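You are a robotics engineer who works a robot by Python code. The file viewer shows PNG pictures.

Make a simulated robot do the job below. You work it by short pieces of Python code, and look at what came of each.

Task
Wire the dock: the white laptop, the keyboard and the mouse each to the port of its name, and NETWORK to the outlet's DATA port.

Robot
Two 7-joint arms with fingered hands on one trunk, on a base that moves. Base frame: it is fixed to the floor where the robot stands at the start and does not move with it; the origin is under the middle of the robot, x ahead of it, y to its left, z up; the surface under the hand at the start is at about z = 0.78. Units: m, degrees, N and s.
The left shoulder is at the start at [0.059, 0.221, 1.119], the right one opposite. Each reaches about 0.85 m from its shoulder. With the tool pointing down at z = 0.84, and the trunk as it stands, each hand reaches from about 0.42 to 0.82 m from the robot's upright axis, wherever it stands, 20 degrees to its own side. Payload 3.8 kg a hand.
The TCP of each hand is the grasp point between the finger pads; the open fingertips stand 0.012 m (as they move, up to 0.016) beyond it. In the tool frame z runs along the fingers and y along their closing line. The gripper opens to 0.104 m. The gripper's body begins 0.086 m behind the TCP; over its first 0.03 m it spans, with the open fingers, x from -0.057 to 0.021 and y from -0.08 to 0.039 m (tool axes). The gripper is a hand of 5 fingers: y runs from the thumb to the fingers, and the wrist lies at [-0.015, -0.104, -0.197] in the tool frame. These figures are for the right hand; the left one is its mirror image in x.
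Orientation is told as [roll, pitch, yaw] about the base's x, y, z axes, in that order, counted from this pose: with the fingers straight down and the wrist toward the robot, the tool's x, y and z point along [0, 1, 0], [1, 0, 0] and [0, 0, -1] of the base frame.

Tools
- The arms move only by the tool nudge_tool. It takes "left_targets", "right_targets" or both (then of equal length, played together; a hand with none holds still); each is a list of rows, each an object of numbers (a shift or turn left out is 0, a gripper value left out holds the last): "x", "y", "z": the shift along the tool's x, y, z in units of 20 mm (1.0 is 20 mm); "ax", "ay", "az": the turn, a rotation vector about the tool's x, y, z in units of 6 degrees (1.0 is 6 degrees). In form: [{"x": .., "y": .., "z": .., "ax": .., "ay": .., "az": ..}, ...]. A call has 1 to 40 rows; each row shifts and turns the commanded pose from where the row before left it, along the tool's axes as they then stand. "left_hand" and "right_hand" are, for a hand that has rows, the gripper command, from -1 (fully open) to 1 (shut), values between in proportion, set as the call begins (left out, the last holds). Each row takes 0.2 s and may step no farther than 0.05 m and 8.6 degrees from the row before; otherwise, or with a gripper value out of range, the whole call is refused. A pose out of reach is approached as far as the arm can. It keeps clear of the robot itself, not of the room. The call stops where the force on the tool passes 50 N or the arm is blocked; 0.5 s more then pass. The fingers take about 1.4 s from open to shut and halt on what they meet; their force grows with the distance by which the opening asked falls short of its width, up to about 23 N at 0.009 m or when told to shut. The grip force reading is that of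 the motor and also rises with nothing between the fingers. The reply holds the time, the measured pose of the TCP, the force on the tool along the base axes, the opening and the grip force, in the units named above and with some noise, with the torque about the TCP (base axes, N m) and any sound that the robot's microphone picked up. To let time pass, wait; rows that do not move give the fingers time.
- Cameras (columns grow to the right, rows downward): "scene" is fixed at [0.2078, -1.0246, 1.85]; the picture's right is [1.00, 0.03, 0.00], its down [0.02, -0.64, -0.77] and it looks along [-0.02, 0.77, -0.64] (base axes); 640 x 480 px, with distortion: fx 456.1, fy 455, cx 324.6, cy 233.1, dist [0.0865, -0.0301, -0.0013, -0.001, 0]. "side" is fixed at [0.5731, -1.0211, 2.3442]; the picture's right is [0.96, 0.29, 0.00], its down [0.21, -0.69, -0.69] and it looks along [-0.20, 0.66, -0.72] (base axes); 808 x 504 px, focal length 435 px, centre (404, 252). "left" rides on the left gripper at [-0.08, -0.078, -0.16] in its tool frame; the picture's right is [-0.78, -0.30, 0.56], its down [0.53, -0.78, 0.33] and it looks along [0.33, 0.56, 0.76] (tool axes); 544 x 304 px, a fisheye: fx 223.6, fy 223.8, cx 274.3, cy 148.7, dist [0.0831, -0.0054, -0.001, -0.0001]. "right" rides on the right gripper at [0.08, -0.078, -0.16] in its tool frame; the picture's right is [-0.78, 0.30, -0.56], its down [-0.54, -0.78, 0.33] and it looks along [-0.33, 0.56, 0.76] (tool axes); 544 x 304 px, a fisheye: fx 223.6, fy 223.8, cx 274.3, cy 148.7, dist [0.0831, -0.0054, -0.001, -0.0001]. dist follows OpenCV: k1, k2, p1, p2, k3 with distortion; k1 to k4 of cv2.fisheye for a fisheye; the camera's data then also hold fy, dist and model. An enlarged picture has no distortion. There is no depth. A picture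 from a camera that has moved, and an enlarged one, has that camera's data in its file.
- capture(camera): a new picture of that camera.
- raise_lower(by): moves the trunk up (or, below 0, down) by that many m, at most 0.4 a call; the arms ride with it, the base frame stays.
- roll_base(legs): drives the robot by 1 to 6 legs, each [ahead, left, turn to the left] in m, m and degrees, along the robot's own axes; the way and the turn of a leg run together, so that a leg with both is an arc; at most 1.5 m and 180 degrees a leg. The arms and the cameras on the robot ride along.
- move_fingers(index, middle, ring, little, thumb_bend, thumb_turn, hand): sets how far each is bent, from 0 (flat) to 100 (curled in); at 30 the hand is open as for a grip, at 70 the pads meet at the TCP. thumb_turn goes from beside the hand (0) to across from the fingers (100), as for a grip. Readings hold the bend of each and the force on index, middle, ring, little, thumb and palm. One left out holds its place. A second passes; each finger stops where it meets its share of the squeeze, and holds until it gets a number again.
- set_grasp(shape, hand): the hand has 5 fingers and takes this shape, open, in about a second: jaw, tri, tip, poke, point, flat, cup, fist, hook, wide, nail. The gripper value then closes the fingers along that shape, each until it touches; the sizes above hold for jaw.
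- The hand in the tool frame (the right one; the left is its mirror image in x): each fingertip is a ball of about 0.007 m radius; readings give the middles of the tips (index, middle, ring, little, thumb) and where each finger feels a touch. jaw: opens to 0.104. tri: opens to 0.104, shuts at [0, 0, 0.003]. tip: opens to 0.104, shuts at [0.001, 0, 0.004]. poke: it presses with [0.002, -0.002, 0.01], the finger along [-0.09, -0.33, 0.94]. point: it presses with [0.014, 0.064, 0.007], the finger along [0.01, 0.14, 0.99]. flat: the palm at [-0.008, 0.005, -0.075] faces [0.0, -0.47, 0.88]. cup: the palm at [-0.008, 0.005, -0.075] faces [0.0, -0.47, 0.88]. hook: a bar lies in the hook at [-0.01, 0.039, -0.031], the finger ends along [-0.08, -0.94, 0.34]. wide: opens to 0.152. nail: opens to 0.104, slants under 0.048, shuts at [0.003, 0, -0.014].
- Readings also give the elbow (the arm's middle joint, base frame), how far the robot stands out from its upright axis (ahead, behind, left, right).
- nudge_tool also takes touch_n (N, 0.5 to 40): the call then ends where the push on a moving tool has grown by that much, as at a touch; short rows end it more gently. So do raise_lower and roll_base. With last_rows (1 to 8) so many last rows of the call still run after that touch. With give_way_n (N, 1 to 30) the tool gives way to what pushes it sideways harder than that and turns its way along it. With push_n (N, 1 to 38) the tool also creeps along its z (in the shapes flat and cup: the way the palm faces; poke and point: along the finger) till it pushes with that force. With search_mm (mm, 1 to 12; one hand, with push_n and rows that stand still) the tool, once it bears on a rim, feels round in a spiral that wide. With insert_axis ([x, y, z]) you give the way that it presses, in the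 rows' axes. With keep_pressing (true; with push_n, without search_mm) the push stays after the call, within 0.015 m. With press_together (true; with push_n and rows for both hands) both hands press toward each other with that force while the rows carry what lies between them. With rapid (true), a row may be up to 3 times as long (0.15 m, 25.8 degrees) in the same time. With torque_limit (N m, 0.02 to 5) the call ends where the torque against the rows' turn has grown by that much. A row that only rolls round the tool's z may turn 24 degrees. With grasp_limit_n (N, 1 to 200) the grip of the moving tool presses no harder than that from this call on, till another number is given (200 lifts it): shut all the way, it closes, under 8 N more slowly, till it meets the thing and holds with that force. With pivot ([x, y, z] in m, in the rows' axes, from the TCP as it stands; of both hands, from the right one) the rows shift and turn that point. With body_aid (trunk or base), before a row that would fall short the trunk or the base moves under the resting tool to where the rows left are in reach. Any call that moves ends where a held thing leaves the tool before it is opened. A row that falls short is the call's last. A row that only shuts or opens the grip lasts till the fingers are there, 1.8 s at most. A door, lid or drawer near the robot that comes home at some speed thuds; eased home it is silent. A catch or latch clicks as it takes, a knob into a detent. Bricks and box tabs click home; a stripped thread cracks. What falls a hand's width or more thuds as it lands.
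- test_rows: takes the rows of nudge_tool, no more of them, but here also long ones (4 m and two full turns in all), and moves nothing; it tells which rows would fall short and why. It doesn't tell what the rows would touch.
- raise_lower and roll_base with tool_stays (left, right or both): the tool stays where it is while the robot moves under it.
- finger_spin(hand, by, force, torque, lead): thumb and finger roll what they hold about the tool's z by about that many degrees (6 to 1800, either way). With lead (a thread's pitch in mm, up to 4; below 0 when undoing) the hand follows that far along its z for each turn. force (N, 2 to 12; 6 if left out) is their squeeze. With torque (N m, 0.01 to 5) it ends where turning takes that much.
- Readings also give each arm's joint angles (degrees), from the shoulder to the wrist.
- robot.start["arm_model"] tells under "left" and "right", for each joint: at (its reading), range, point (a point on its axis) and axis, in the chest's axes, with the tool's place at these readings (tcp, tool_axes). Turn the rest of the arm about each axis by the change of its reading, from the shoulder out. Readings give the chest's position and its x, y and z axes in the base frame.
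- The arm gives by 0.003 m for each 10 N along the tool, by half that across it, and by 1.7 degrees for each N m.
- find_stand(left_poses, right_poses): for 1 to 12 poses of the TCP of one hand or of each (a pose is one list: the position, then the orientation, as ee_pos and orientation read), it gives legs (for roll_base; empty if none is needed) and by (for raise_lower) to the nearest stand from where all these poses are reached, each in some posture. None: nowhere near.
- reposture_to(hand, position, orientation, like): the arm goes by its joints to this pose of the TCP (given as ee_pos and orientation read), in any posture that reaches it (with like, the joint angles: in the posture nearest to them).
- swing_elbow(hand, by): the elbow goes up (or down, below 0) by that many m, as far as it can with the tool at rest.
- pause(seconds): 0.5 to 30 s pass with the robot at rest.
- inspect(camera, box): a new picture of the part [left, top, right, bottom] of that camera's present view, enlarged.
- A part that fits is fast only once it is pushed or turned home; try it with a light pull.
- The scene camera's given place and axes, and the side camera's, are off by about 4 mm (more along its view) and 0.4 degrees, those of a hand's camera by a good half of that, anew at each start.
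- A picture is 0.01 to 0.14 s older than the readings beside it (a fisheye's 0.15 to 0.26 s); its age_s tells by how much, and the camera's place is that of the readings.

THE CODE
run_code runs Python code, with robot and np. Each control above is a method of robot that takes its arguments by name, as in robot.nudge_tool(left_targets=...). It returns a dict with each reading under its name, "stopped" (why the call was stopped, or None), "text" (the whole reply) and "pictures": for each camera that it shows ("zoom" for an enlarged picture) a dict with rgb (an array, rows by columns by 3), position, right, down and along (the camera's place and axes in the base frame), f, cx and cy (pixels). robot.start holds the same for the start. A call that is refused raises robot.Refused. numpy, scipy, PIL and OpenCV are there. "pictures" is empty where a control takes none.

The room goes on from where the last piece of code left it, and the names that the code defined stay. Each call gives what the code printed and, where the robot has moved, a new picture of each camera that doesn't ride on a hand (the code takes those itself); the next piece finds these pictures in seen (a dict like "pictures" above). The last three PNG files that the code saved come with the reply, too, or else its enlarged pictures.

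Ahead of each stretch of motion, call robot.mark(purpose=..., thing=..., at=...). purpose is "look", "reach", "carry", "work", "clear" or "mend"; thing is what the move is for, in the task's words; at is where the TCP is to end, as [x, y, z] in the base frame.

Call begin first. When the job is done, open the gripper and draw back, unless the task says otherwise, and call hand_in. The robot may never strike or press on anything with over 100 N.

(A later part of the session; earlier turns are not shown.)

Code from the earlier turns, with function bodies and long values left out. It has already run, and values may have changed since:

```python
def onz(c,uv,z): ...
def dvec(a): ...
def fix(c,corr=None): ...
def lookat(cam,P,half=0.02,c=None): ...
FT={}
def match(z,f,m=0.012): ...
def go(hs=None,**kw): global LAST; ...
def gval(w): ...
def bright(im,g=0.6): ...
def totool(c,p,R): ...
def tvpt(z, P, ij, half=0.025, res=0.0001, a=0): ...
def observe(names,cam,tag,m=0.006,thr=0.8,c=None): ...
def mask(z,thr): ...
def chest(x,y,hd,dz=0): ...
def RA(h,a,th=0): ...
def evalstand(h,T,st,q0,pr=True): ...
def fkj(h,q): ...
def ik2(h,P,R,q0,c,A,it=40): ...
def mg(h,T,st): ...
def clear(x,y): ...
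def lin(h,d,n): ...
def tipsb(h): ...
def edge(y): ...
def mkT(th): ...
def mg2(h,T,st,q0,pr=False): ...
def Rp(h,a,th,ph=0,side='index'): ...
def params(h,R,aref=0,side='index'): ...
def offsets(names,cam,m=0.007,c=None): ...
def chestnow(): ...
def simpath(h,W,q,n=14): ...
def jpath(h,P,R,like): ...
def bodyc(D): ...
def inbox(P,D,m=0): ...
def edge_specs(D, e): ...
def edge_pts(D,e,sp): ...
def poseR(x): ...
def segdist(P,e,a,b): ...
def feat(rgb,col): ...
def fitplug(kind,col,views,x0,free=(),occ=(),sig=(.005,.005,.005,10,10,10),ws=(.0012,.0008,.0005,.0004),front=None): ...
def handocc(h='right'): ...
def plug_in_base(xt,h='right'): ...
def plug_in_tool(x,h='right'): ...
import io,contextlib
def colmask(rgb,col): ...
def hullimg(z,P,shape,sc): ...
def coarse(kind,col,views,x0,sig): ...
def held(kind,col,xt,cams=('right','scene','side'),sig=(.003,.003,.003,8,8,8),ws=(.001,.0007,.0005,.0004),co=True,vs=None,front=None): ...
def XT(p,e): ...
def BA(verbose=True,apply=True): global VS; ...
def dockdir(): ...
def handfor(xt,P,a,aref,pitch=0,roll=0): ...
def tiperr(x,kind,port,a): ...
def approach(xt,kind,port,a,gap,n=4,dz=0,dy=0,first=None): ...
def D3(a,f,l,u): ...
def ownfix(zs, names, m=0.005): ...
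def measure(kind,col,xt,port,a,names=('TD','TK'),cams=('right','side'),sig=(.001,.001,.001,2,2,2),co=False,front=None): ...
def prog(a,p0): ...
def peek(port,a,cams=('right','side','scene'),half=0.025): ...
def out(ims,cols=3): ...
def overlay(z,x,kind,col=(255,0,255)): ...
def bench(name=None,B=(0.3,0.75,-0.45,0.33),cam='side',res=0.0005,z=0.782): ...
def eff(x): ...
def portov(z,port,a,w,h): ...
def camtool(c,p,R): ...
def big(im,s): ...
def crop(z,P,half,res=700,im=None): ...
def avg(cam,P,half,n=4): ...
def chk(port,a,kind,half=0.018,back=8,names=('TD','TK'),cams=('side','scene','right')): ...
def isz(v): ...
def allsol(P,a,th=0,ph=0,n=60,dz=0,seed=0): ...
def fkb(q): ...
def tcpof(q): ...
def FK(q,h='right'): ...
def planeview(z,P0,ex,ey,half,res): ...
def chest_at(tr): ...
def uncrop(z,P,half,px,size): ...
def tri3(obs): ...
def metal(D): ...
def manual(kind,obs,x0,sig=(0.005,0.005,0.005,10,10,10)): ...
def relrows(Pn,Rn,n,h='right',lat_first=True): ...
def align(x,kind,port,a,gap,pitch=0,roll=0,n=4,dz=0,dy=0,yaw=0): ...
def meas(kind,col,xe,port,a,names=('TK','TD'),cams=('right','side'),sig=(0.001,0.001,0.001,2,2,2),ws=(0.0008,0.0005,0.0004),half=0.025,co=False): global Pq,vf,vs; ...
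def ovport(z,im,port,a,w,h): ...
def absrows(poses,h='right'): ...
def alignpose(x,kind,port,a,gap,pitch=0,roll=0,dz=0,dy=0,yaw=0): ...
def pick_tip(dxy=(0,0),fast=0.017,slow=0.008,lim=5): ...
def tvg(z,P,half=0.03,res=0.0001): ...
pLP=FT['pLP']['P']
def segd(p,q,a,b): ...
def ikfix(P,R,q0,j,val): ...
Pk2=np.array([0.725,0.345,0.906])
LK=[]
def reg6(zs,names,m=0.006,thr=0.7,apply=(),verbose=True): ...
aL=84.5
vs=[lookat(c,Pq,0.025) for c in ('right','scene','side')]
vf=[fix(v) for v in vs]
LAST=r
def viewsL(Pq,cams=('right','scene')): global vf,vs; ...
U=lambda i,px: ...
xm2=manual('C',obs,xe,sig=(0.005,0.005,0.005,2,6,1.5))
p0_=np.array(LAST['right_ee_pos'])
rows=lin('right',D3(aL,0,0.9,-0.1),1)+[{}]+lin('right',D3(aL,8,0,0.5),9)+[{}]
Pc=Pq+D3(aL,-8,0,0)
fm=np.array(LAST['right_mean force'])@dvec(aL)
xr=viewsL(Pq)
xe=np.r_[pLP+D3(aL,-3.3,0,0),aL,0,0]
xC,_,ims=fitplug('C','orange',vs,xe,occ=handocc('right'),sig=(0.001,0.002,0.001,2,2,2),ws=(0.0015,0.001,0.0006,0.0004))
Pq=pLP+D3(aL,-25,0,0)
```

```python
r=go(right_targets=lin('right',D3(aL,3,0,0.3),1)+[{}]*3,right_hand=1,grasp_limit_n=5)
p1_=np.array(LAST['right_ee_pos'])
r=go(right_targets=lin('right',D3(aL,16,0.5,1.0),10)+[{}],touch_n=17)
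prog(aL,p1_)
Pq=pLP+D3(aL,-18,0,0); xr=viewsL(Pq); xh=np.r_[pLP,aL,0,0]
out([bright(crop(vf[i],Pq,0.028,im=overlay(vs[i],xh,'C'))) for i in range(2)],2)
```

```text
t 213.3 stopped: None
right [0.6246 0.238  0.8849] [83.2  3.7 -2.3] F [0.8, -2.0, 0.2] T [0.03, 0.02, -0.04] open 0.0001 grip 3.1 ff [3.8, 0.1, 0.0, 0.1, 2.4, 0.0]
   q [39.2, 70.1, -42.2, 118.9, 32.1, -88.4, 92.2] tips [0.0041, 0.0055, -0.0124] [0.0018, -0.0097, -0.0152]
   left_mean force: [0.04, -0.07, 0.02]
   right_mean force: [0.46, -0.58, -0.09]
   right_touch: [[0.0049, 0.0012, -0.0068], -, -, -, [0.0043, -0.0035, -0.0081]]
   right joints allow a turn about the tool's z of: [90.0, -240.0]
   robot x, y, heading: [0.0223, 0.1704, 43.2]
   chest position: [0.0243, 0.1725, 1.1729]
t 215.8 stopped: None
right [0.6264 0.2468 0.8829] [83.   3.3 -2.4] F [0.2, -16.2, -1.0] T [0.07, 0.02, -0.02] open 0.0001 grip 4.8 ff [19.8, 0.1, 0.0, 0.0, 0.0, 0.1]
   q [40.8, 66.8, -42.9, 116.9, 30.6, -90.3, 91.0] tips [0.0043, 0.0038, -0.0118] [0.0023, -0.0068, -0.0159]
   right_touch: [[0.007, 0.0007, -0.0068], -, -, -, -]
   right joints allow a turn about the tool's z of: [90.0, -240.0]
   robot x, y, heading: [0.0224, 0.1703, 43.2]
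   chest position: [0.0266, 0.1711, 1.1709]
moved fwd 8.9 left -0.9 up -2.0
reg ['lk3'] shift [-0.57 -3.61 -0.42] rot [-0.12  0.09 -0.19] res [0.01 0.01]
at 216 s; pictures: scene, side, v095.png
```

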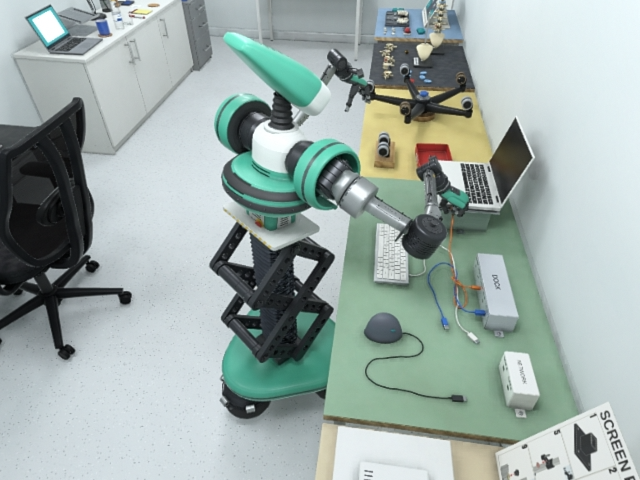

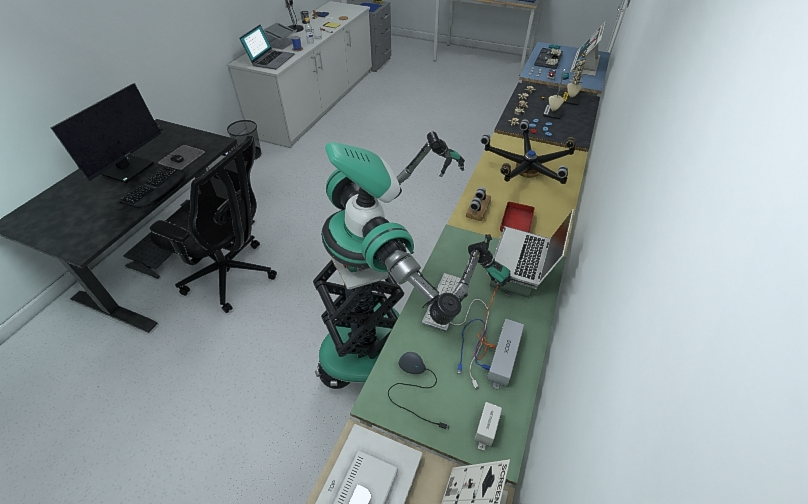

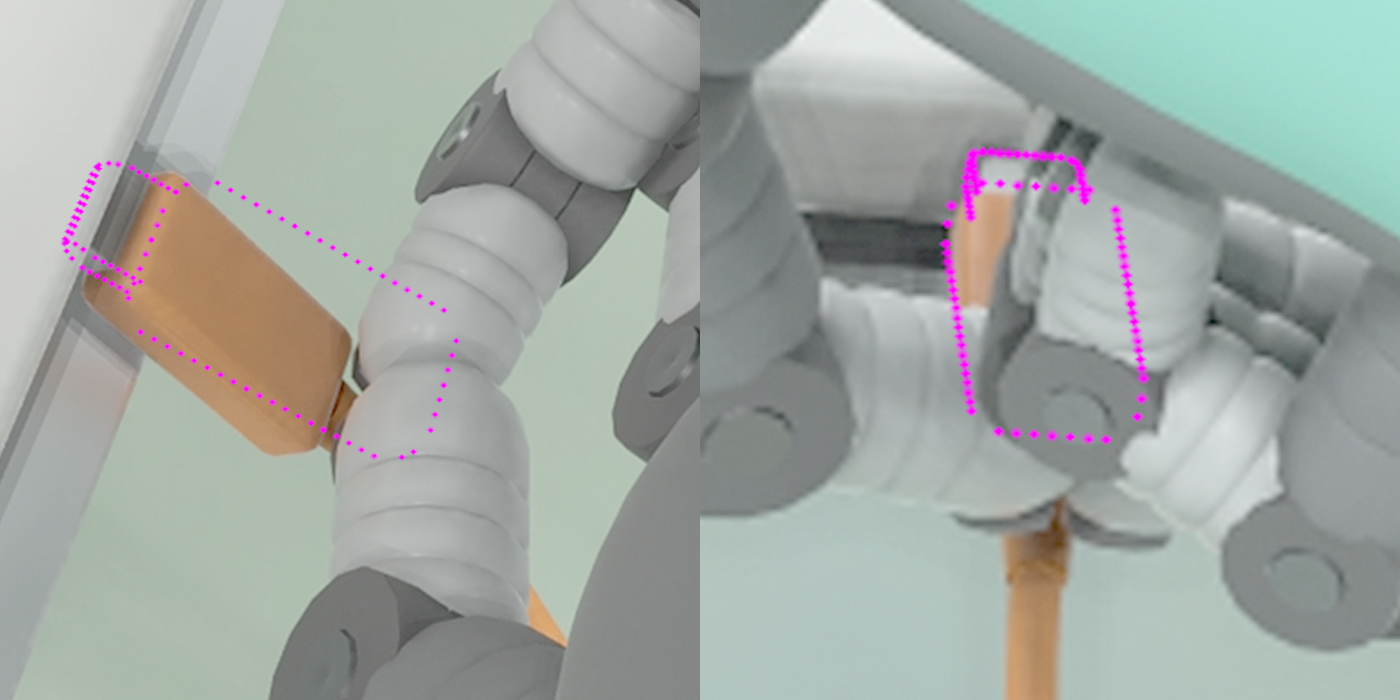

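```python
def lapmove(m=0.014):
    zs=[lookat('side',Pk2,0.055),lookat('scene',Pk2,0.055)]; A=[];Bq=[]
    for n in LK:
        ms=[match(z,FT[n],m) for z in zs]
        if min(mm[1] for mm in ms)>0.8:
            P=np.array(onz(fix(zs[0]),ms[0][0],0.9057)).ravel(); P3,e=tri3([(fix(z),mm[0]) for z,mm in zip(zs,ms)])
            A.append(FT[n]['P']); Bq.append(P); print(n,np.round((P-FT[n]['P'])*1000,1),'z',round(P3[2],4),round(float(ms[0][1]),2))
    A=np.array(A)[:,:2];Bq=np.array(Bq)[:,:2]; ca,cb=A.mean(0),Bq.mean(0); H=(A-ca).T@(Bq-cb); th=np.arctan2(H[0,1]-H[1,0],H[0,0]+H[1,1])
    R2=np.array([[np.cos(th),-np.sin(th)],[np.sin(th),np.cos(th)]]); f=lambda P:np.r_[cb+R2@(np.array(P)[:2]-ca),P[2]]
    print('turn',np.degrees(th),'port moves',np.round((f(FT['pLP']['P'])-FT['pLP']['P'])*1000,1)); return f,np.degrees(th),zs
fL,dth,zs2=lapmove()
zw=lookat('side',np.array([0.68,0.42,0.9]),0.14); zw2=lookat('scene',np.array([0.68,0.42,0.9]),0.12)
out([zw['rgb'],zw2['rgb']],2)
```

```text
lk2 [2.1 6.1 0. ] z 0.905 0.99
lk3 [2.1 6.3 0. ] z 0.9051 0.99
lk4 [2.1 6.1 0. ] z 0.9049 0.99
lk5 [2.1 6.2 0. ] z 0.9051 0.98
lk6 [2.1 6.1 0. ] z 0.9049 0.98
lk7 [2.1 6.1 0. ] z 0.9051 0.99
turn -0.008793826089217296 port moves [2.1 6.2 0. ]
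at 216 s; pictures: v096.png
```

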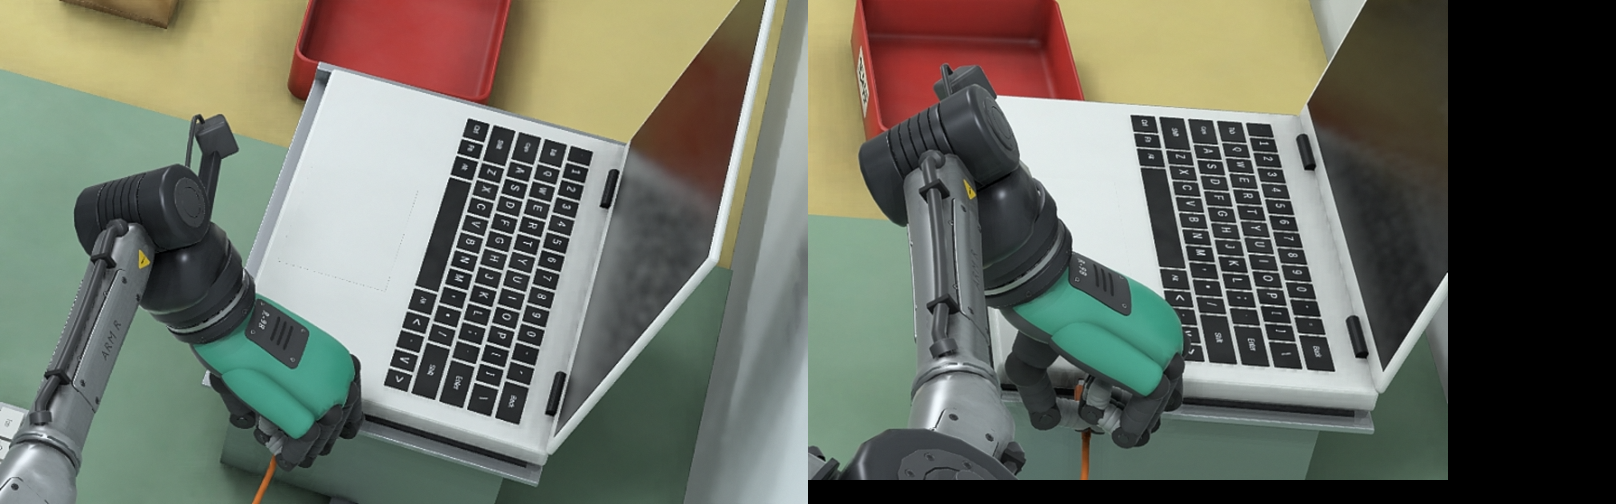

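```python
for n in LK+['pLP','lapk']: FT[n]['P']=fL(FT[n]['P'])
pLP=FT['pLP']['P']; print(pLP)
Pq=pLP+D3(aL,-18,0,-4); xr=viewsL(Pq)
xe=np.r_[pLP+D3(aL,-3.3,0,-1),aL,-18,0]
xC,_,ims=fitplug('C','orange',vs,xe,occ=handocc('right'),sig=(0.001,0.002,0.001,4,8,4),ws=(0.002,0.0015,0.001,0.0006,0.0004))
tiperr(xC,'C','pLP',aL)
def rel(P): d=np.array(P)-pLP; return np.round([d@dvec(aL)*1000,d@dvec(aL+90)*1000,d[2]*1000],1)
print('rear',rel(xC[:3]-poseR(xC)[:,0]*0.0257),[rel(t+xr[:3]) for t in tipsb('right')])
out([bright(crop(vf[i],Pq,0.026,im=ovport(vs[i],overlay(vs[i],xC,'C'),'pLP',aL,9.7,3.8))) for i in range(2)]+[bright(crop(vf[i],Pq,0.026)) for i in range(2)],2)
```

```text
[0.6279 0.2798 0.8979]
reg ['lk0', 'lk1', 'lk2', 'lk3', 'lk4', 'lk5', 'lk6', 'lk7'] shift [-1.12 -4.11  0.89] rot [0.17 0.01 0.47] res [ 0.06  0.12  0.1   0.06  0.03  0.   -0.55 -0.36  0.12  0.07 -0.25 -0.15  0.32  0.22 -0.15 -0.09]
plug [0.6265 0.2754 0.8972] yaw,pitch,roll [ 90.5 -29.7   3.8] sd [0.13 0.12 0.21] [0.6 0.7 1.2] n [53, 14] med 0.5 {}
tip: along 1.26  left 1.64  up 2.68 | yaw 6.0 pitch(down+) -29.7 roll 3.8
rear [-26.7  -1.3 -13.4] [array([-33.7,  -4.3,  -1.9]), array([-35.6,   6.5,   1.6])]
at 216 s; pictures: v097.png
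```

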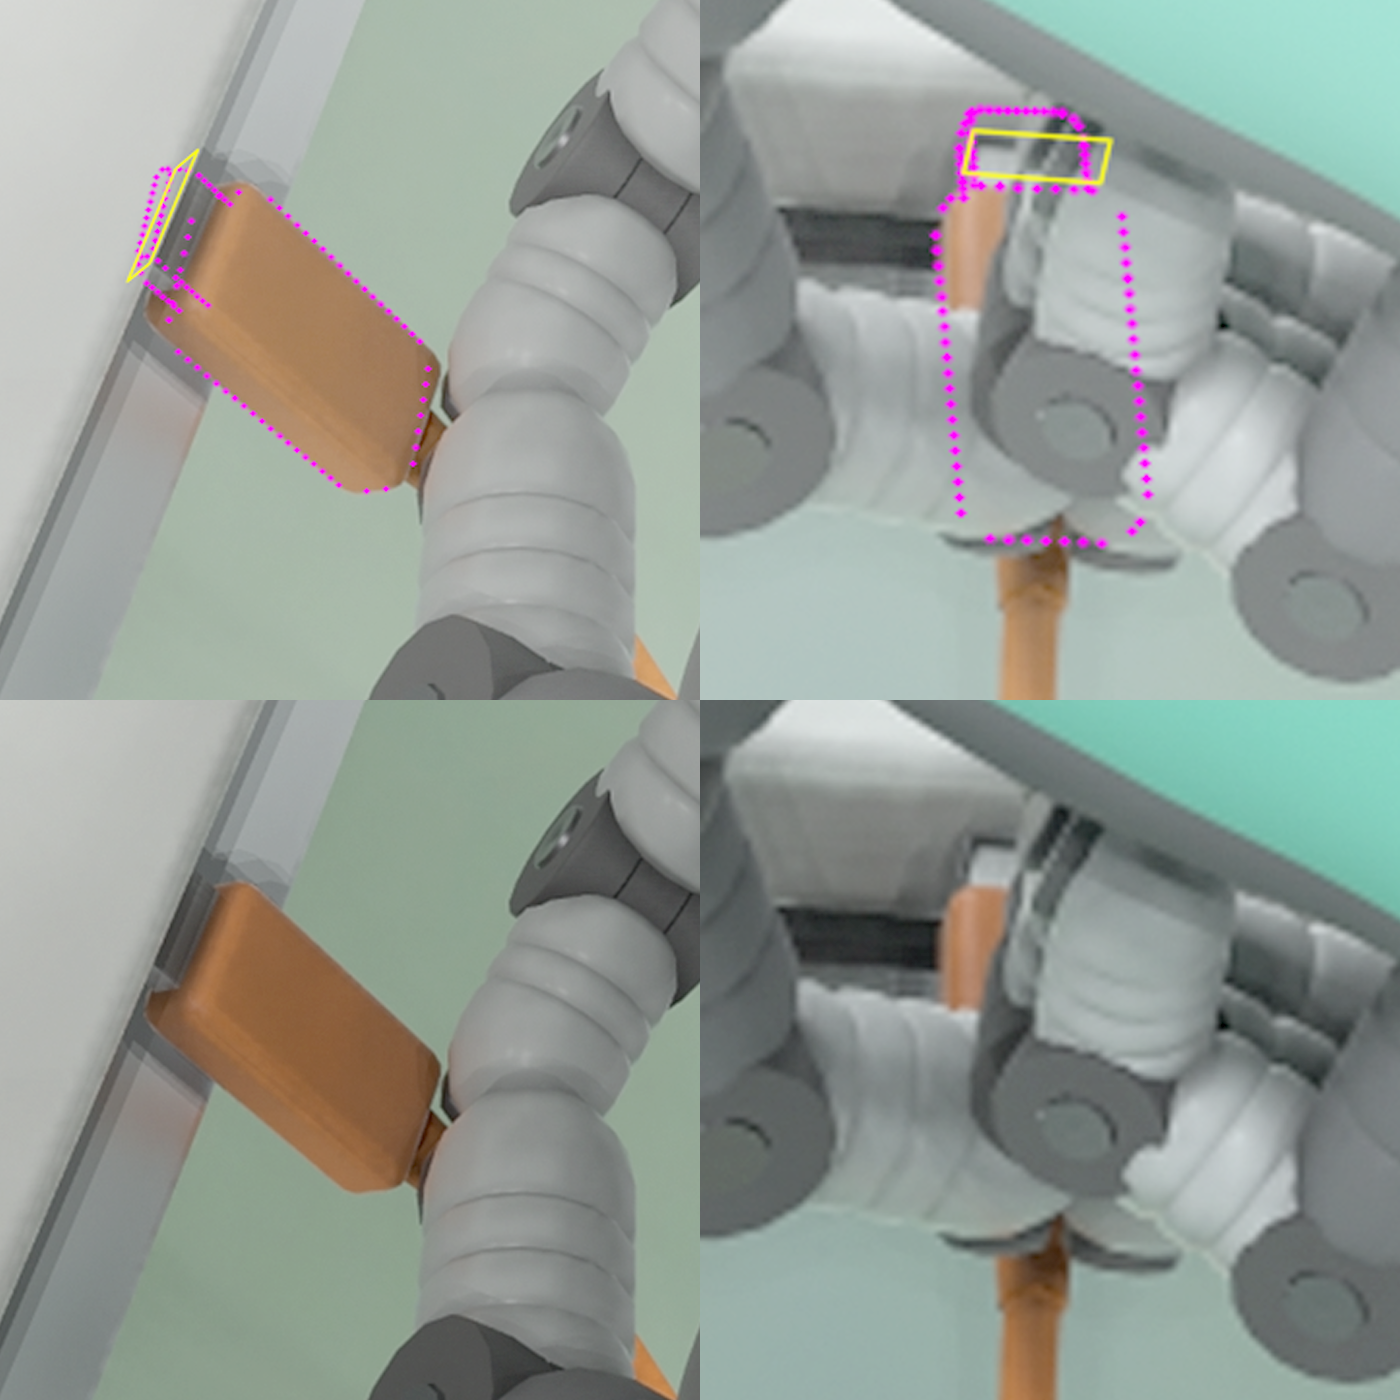

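```python
robot.mark(purpose="mend",thing="laptop lead's plug, tipped in the laptop's port",at=[0.626,0.243,0.888])
r=go(right_targets=lin('right',D3(aL,-9,0,0.5),4)+lin('right',D3(aL,-3,0,4),3)+[{},{}])
def lookplug(xe,sig=(0.001,0.002,0.001,4,8,4),back=18,half=0.028):
    global Pq,xr,xC
    Pq=pLP+D3(aL,-back,0,-3); xr=viewsL(Pq)
    best=None
    for pt in xe:
        x0=np.r_[pLP+D3(aL,-3.5,0,pt*0.05),aL,pt,0]
        with contextlib.redirect_stdout(io.StringIO()) as f_:
            x,_,_=fitplug('C','orange',vs,x0,occ=handocc('right'),sig=sig,ws=(0.002,0.0012,0.0008,0.0004))
        s=f_.getvalue(); n=sum(eval(s.split(' n ')[1].split(' med')[0])); print(pt,s.strip())
        if best is None or n>best[0]: best=(n,x)
    xC=best[1]; tiperr(xC,'C','pLP',aL)
    print('rear',rel(xC[:3]-poseR(xC)[:,0]*0.0257),'boot end',rel(xC[:3]-poseR(xC)[:,0]*0.0337),[rel(t+xr[:3]) for t in tipsb('right')])
    out([bright(crop(vf[i],Pq,half,im=ovport(vs[i],overlay(vs[i],xC,'C'),'pLP',aL,9.7,3.8))) for i in range(2)]+[bright(crop(vf[i],Pq,half)) for i in range(2)],2)
lookplug((-28,-18,-8))
```

```text
t 217.9 stopped: None
right [0.625  0.2428 0.8896] [83.3  3.8 -2.3] F [-1.2, 0.6, -0.1] T [0.0, 0.0, -0.01] open 0.0001 grip 4.9 ff [0.1, 0.0, 0.0, 0.0, 0.0, 0.0]
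   q [40.1, 68.9, -41.8, 118.6, 32.0, -89.7, 91.4] tips [0.0038, 0.0038, -0.0129] [0.0023, -0.0068, -0.0159]
   left_mean force: [-0.13, -0.02, -0.18]
   right_mean force: [0.31, -0.11, 0.55]
   right joints allow a turn about the tool's z of: [90.0, -240.0]
   robot x, y, heading: [0.0223, 0.1705, 43.2]
   chest position: [0.0252, 0.1746, 1.172]
reg ['lk0', 'lk1', 'lk2', 'lk3', 'lk4', 'lk5', 'lk6', 'lk7'] shift [-0.96 -4.07 -0.17] rot [0.13 0.08 0.21] res [ 0.05  0.13  0.12  0.08 -0.02 -0.03 -0.54 -0.33  0.16  0.1  -0.4  -0.23  0.32  0.21 -0.08 -0.08]
-28 plug [0.6272 0.2753 0.8961] yaw,pitch,roll [ 89.7 -26.   -0.9] sd [0.13 0.12 0.2 ] [0.8 1.1 1.4] n [60, 13] med 0.43 {}
-18 plug [0.6266 0.2751 0.8971] yaw,pitch,roll [ 85.2 -19.9   4.9] sd [0.14 0.09 0.22] [0.5 0.7 1.2] n [64, 8] med 0.42 {}
-8 plug [0.6266 0.2751 0.897 ] yaw,pitch,roll [ 85.2 -19.9   5.1] sd [0.13 0.09 0.22] [0.5 0.8 1.2] n [64, 8] med 0.37 {}
tip: along 1.45  left 0.79  up 1.14 | yaw 5.2 pitch(down+) -26.0 roll -0.9
rear [-27.5  -1.9 -13.1] boot end [-34.7  -2.5 -16.6] [array([-38.4,  -3.4,   4.8]), array([-39.9,   7.3,   7.3])]
at 218 s; pictures: scene, side, v098.png
```

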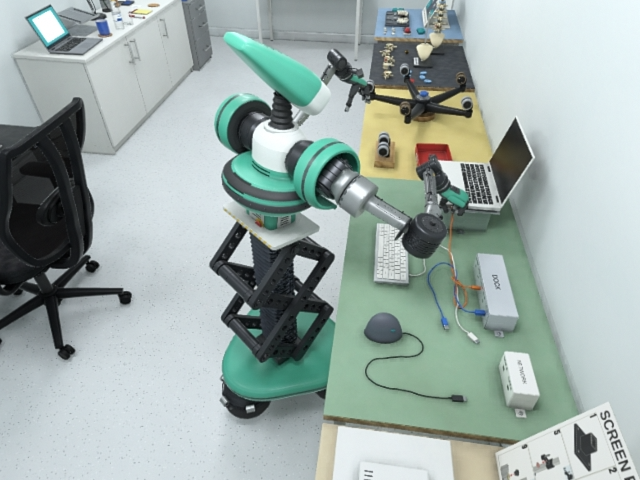

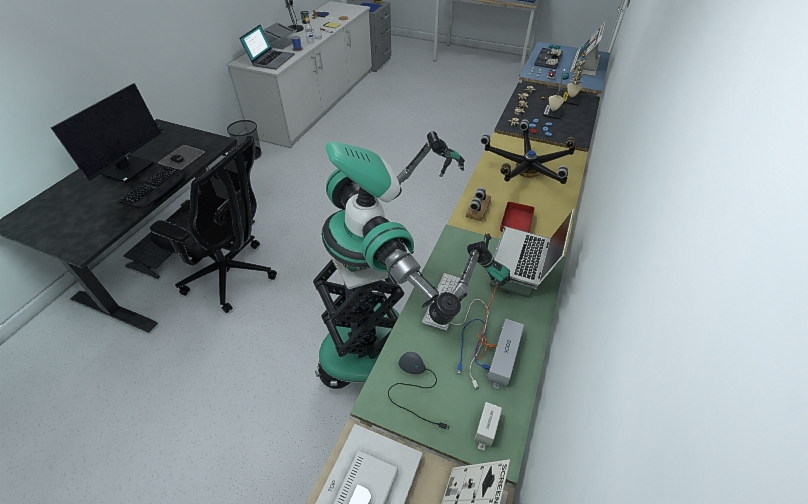

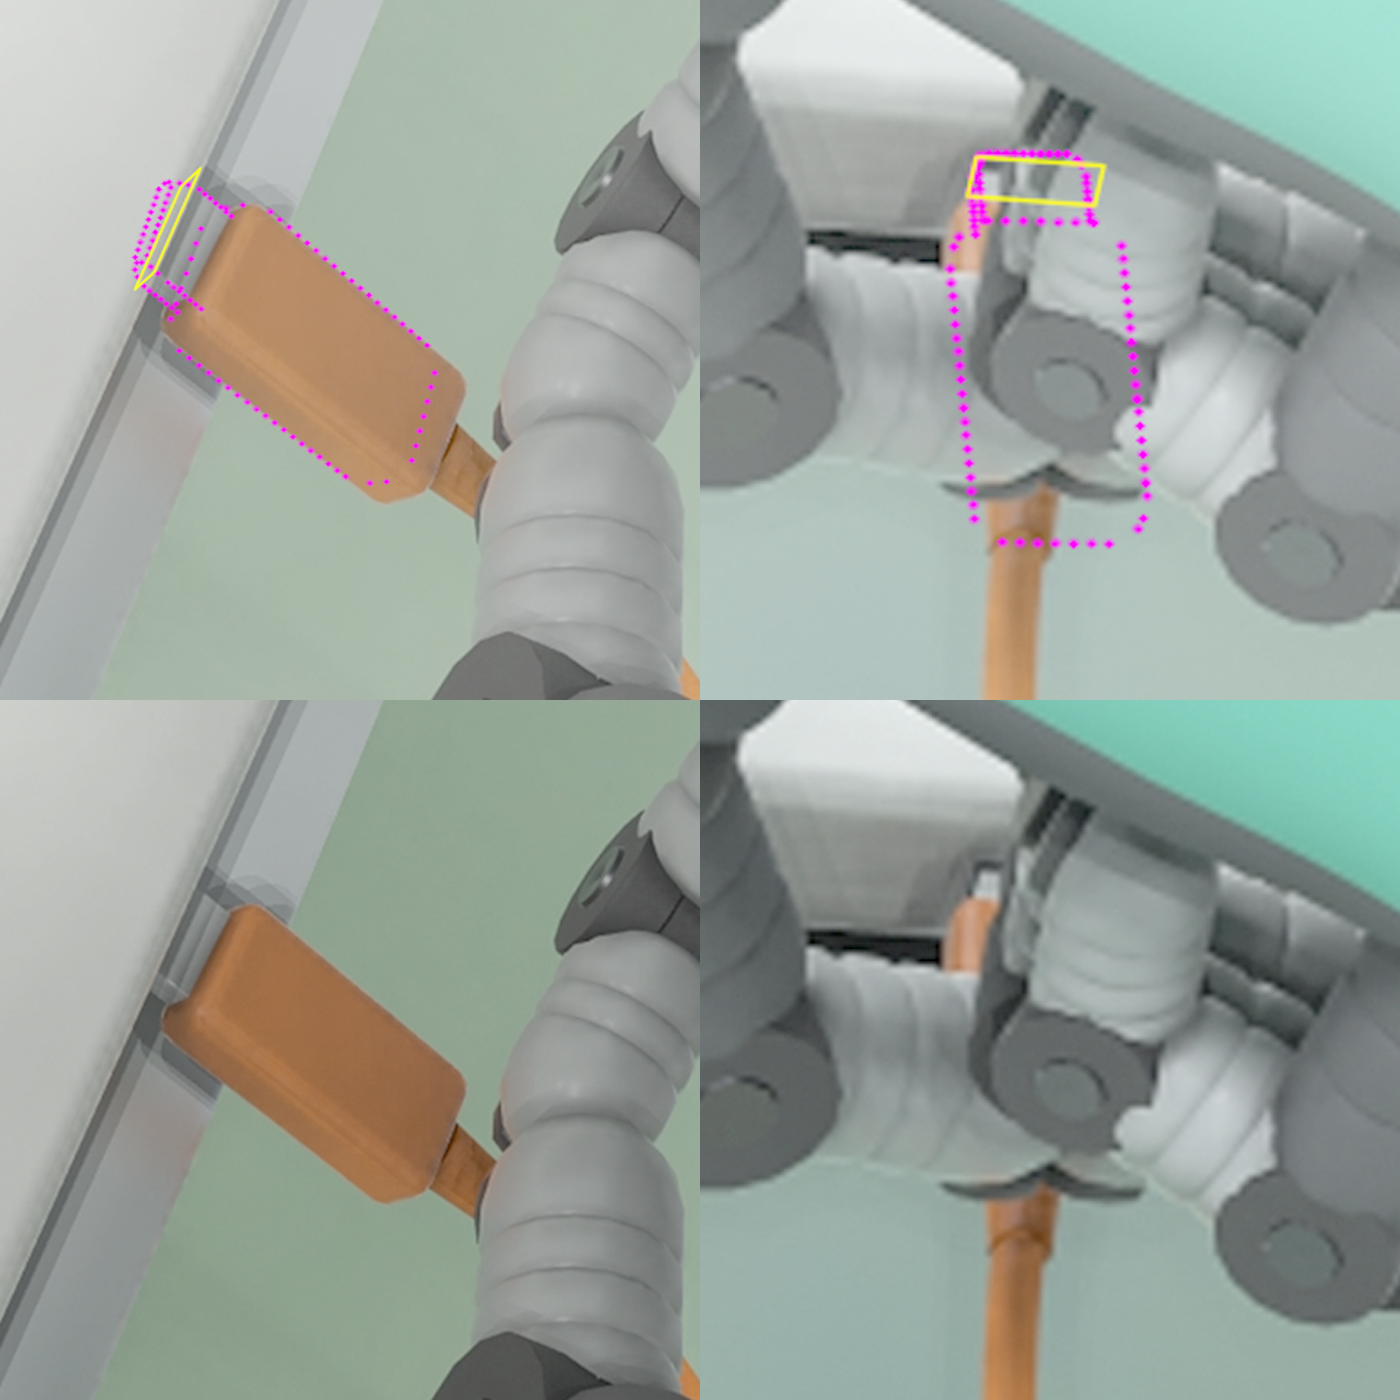

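```python
rows=[{}]+lin('right',D3(aL,5,-1.2,-9),2)+lin('right',D3(aL,10.5,0,-4.7),3)+[{},{}]
r=go(right_targets=rows,right_hand=gval(0.021),touch_n=3)
lookplug((-20,))
```

```text
t 220.3 stopped: None
right [0.6288 0.2584 0.8758] [83.3  3.7 -2.3] F [0.1, -0.6, 0.6] T [0.02, 0.02, -0.02] open 0.0211 grip 0.1 ff [0.0, 0.0, 0.0, 0.0, 0.0, 0.0]
   q [40.9, 64.7, -43.4, 115.4, 29.1, -89.9, 90.8] tips [0.0032, 0.0176, -0.0142] [0.0016, -0.0183, -0.015]
   left_mean force: [-0.11, -0.25, -0.18]
   right_mean force: [0.21, -0.11, -0.48]
   right joints allow a turn about the tool's z of: [90.0, -240.0]
   robot x, y, heading: [0.0223, 0.1705, 43.2]
   chest position: [0.0252, 0.1747, 1.172]
reg ['lk0', 'lk1', 'lk2', 'lk3', 'lk4', 'lk5', 'lk6', 'lk7'] shift [-0.26 -3.14  0.15] rot [0.16 0.09 0.16] res [ 0.06  0.12  0.11  0.07 -0.02 -0.06 -0.54 -0.3   0.15  0.13 -0.57 -0.29  0.34  0.31 -0.07 -0.06]
-20 plug [0.627  0.2761 0.8968] yaw,pitch,roll [ 81.2 -13.8   6. ] sd [0.12 0.17 0.15] [0.6 0.8 1.4] n [38, 24] med 0.43 {}
tip: along 2.68  left 0.15  up 0.54 | yaw -3.3 pitch(down+) -13.8 roll 6.0
rear [-28.7   1.9  -7.2] boot end [-36.5   2.4  -9.1] [array([-22.5, -20. ,  -6.9]), array([-23.4,  15.9,  -7.6])]
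at 220 s; pictures: scene, side, v099.png
```

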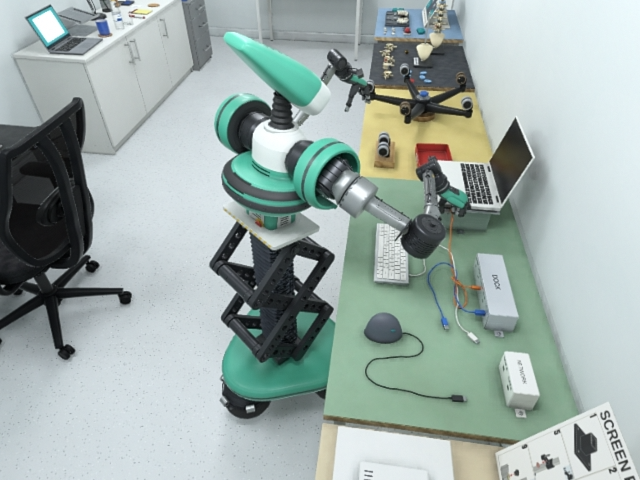

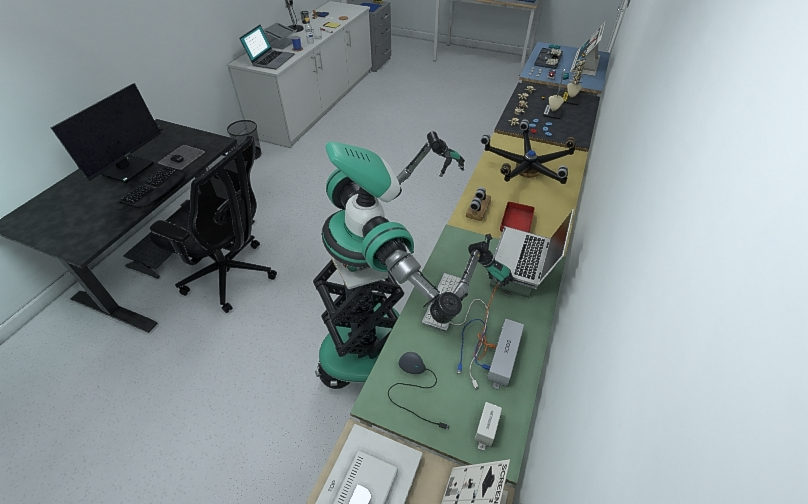

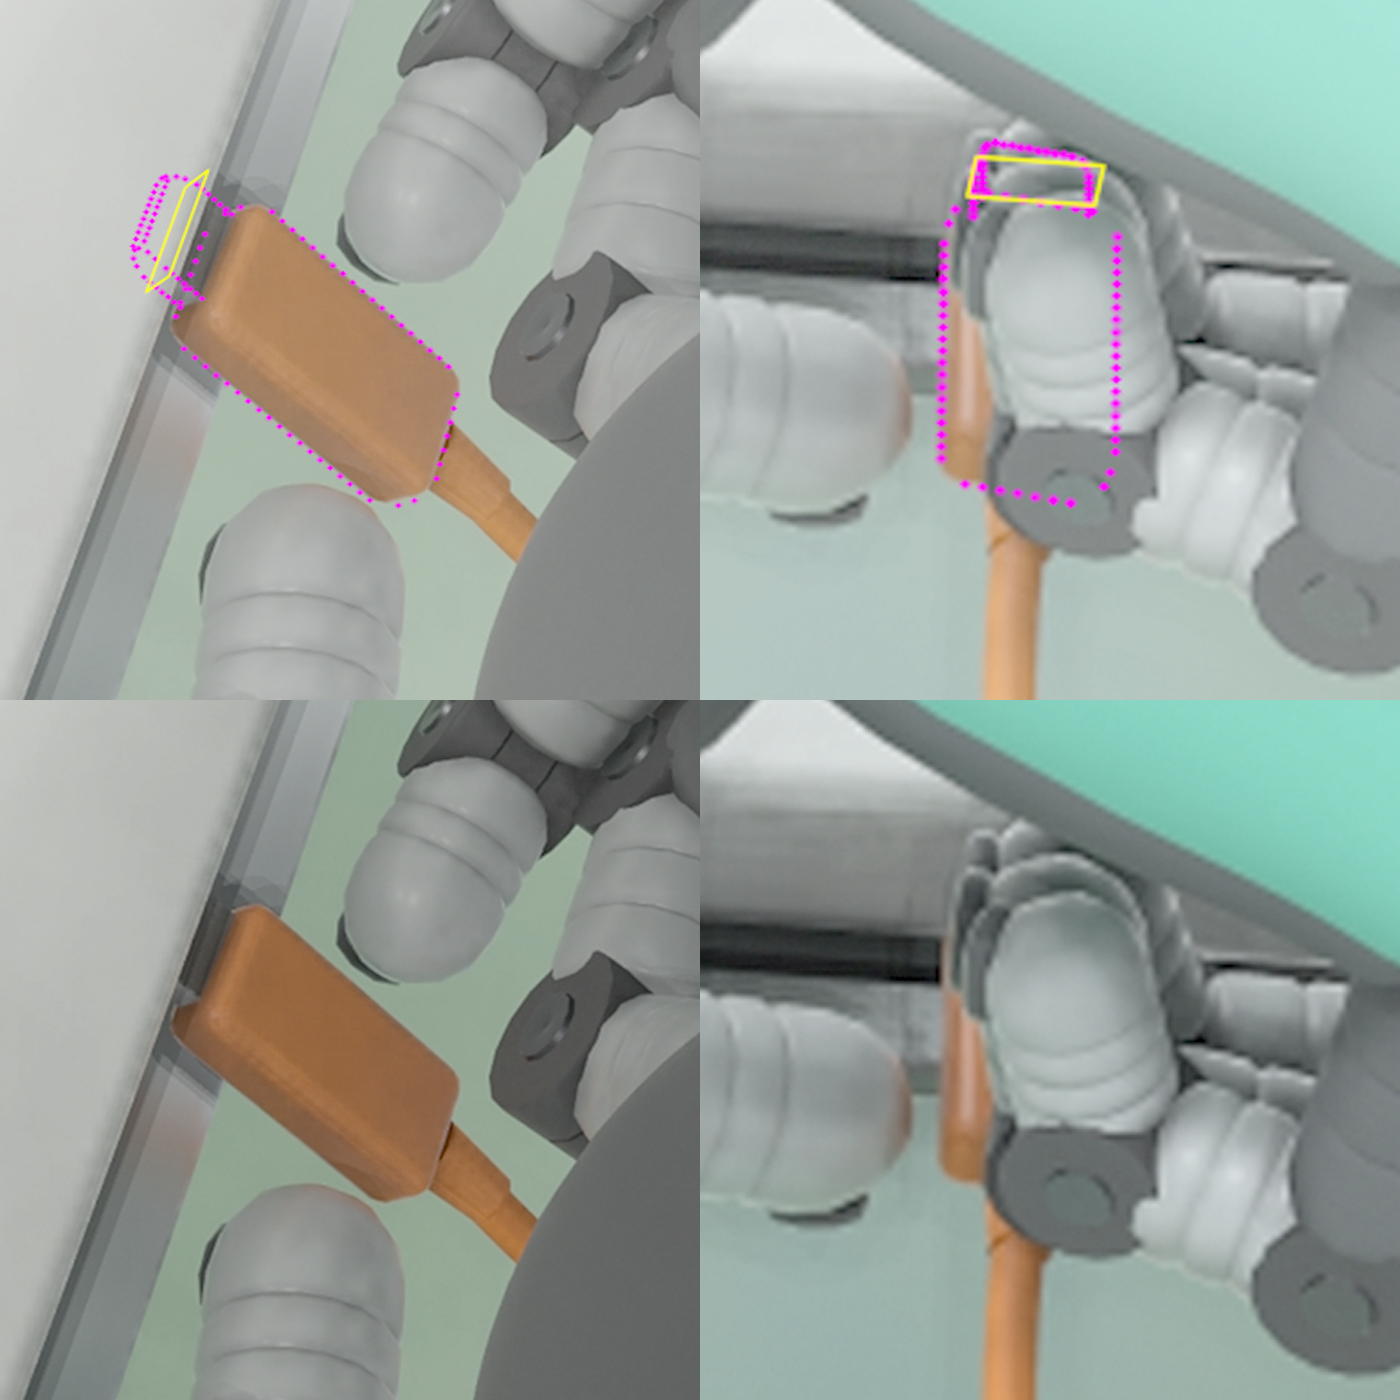

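```python
r=go(right_targets=lin('right',D3(aL,0,1.9,1.0),1)+[{}]*2)
r=go(right_targets=[{}],right_hand=1,grasp_limit_n=5)
r=go(right_targets=lin('right',D3(aL,0,-1.5,5.8),4)+[{},{}],touch_n=4)
lookplug((0,))
```

```text
t 221.0 stopped: None
right [0.6269 0.2584 0.8766] [83.3  3.7 -2.3] F [-0.1, 0.2, -0.1] T [-0.02, 0.02, 0.03] open 0.0211 grip 0.0 ff [0.0, 0.1, 0.0, 0.0, 0.1, 0.0]
   q [40.8, 64.8, -43.4, 115.8, 29.1, -90.2, 91.0] tips [0.0032, 0.0176, -0.0142] [0.0016, -0.0183, -0.015]
   left_mean force: [0.07, 0.05, -0.26]
   right_mean force: [-0.65, -0.4, -0.61]
   right joints allow a turn about the tool's z of: [90.0, -240.0]
   robot x, y, heading: [0.0223, 0.1704, 43.2]
   chest position: [0.0252, 0.1747, 1.172]
t 222.2 stopped: None
right [0.6272 0.2583 0.8763] [83.3  3.7 -2.3] F [-0.7, -0.3, 0.4] T [-0.03, 0.03, -0.03] open 0.0096 grip 5.0 ff [3.2, 0.0, 0.0, 0.0, 2.9, 0.1]
   q [40.8, 64.8, -43.4, 115.7, 29.1, -90.1, 91.0] tips [0.0034, 0.0111, -0.015] [0.0023, -0.0128, -0.0162]
   left_mean force: [0.07, -0.11, 0.0]
   right_mean force: [0.38, -0.18, 0.06]
   right_touch: [[0.0029, 0.0051, -0.0135], -, -, -, [0.0021, -0.007, -0.0152]]
   right joints allow a turn about the tool's z of: [90.0, -240.0]
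   robot x, y, heading: [0.0224, 0.1704, 43.2]
   chest position: [0.0254, 0.1746, 1.172]
t 223.5 stopped: None
right [0.6269 0.2573 0.8812] [83.3  3.8 -2.3] F [0.4, -1.8, -1.0] T [-0.03, 0.02, -0.01] open 0.0075 grip 5.3 ff [3.5, 0.1, 0.1, 0.0, 3.3, 0.0]
   q [41.2, 65.1, -42.9, 116.1, 29.8, -90.6, 90.6] tips [0.0047, 0.0101, -0.0132] [0.0032, -0.0129, -0.0151]
   left_mean force: [-0.56, -0.2, 0.27]
   right_mean force: [0.02, -2.19, -1.34]
   right_touch: [[0.0037, 0.0051, -0.0134], -, -, -, [0.0024, -0.007, -0.0147]]
   right joints allow a turn about the tool's z of: [90.0, -240.0]
   robot x, y, heading: [0.0223, 0.1704, 43.2]
   chest position: [0.0254, 0.1744, 1.172]
reg ['lk0', 'lk1', 'lk2', 'lk3', 'lk4', 'lk5', 'lk6', 'lk7'] shift [-1.87 -5.   -0.44] rot [0.2  0.08 0.14] res [ 0.04  0.16  0.11  0.11 -0.03 -0.03 -0.59 -0.35  0.15  0.09 -0.37 -0.24  0.32  0.17 -0.05 -0.09]
0 plug [0.6277 0.2758 0.8972] yaw,pitch,roll [79.1 -1.4  4.5] sd [0.18 0.3  0.23] [0.9 1.2 1.7] n [28, 9] med 0.71 {}
tip: along 2.68  left -0.80  up -0.55 | yaw -5.4 pitch(down+) -1.4 roll 4.5
rear [-29.6   2.2  -1.3] boot end [-37.5   3.   -1.5] [array([-24.1,  -9.4,  -3.2]), array([-25.2,  13.7,  -2.4])]
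at 224 s; pictures: scene, side, v100.png
```

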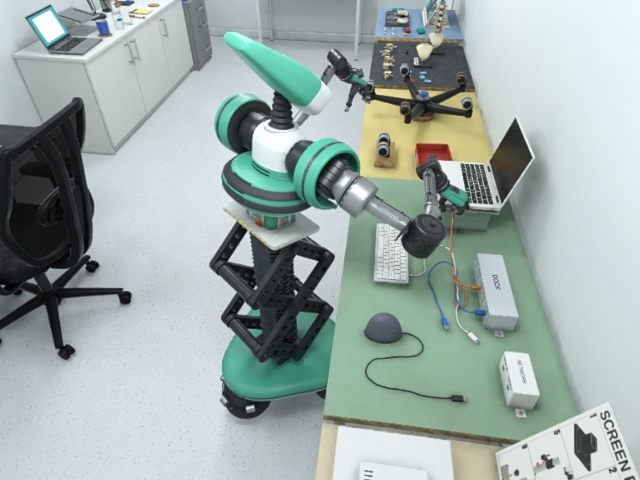

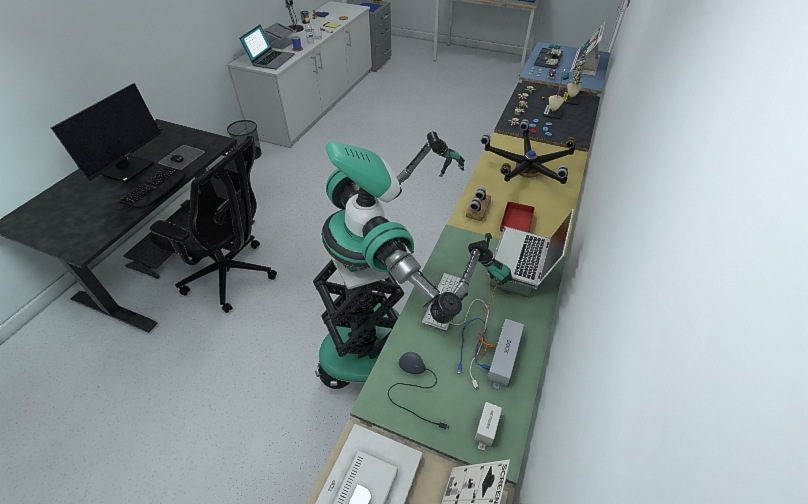

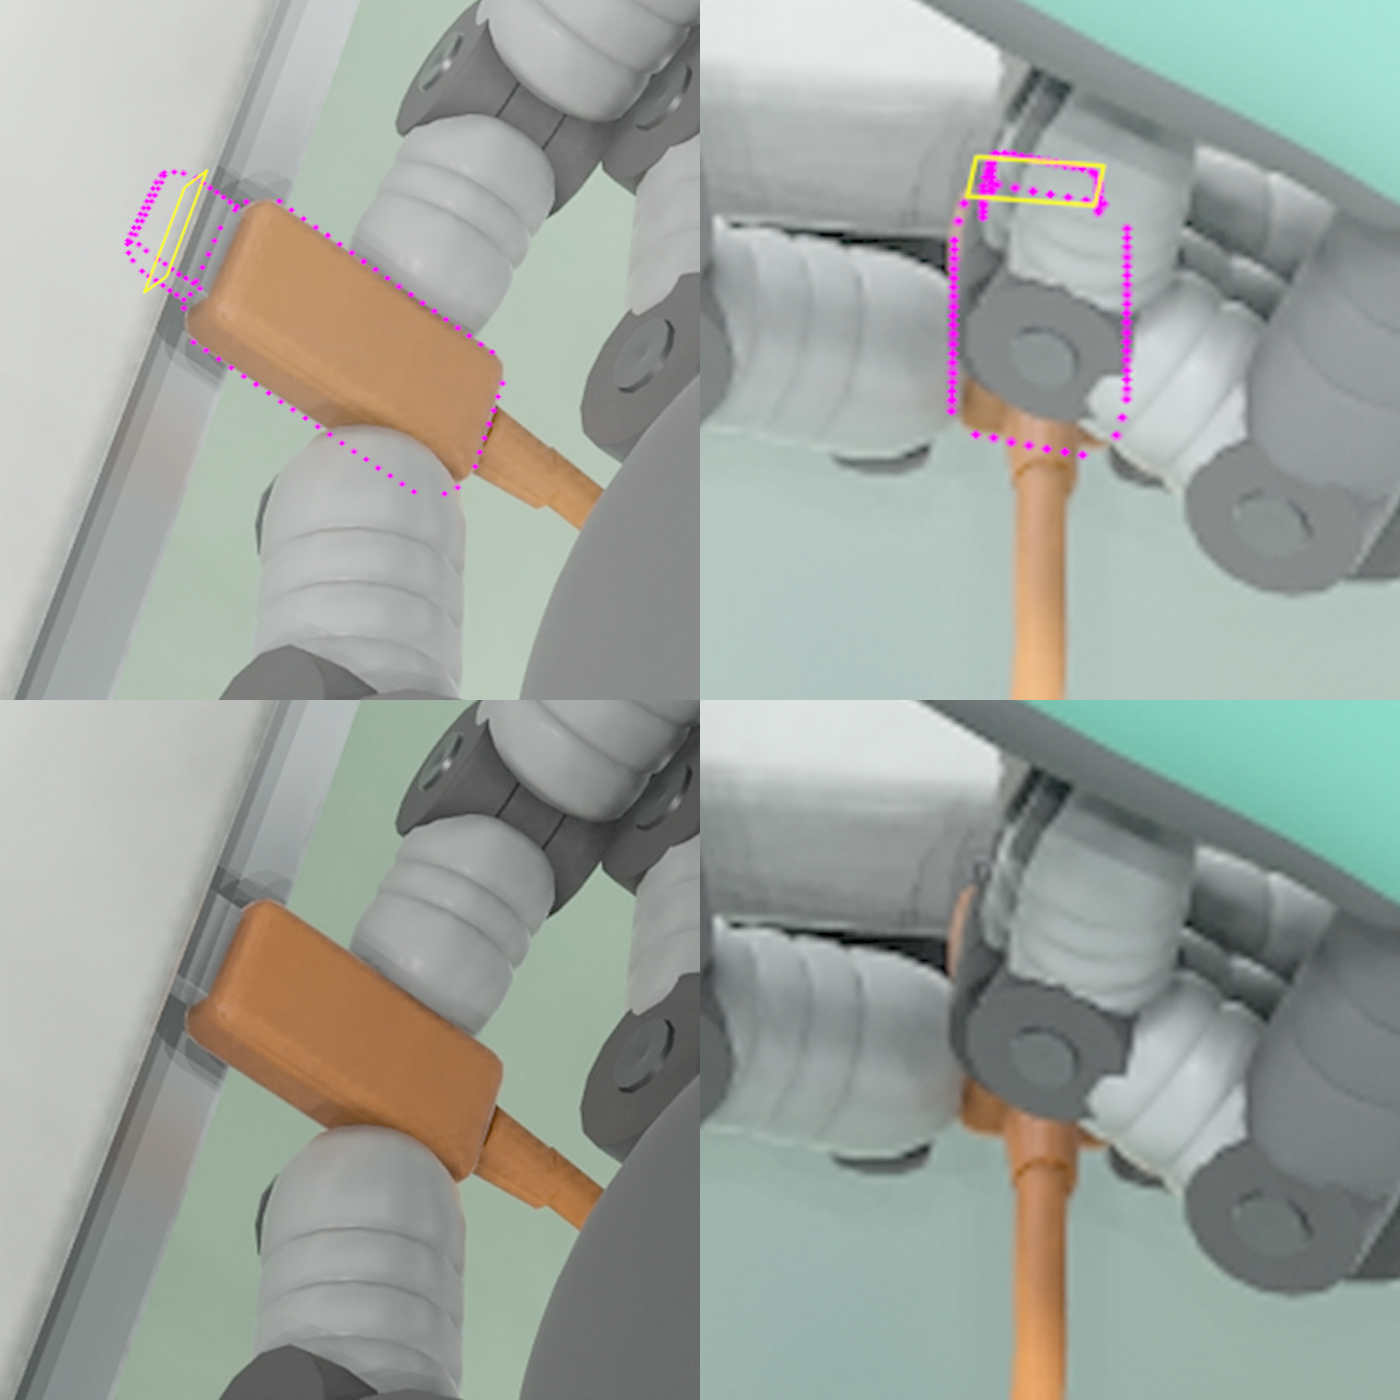

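```python
import inspect as _i
lookplug((0,))
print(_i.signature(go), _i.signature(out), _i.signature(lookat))
```

```text
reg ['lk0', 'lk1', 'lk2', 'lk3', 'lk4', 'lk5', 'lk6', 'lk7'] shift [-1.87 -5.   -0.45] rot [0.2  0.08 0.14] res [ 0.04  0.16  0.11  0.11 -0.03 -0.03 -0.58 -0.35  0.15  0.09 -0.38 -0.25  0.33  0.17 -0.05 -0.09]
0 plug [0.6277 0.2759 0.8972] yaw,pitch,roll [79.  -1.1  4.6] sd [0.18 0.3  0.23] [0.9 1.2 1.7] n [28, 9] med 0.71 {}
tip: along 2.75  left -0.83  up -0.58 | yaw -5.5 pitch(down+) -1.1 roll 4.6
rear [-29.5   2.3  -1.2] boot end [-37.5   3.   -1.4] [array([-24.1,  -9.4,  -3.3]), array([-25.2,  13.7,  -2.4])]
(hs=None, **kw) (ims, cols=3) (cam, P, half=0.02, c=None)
at 224 s; pictures: v101.png
```

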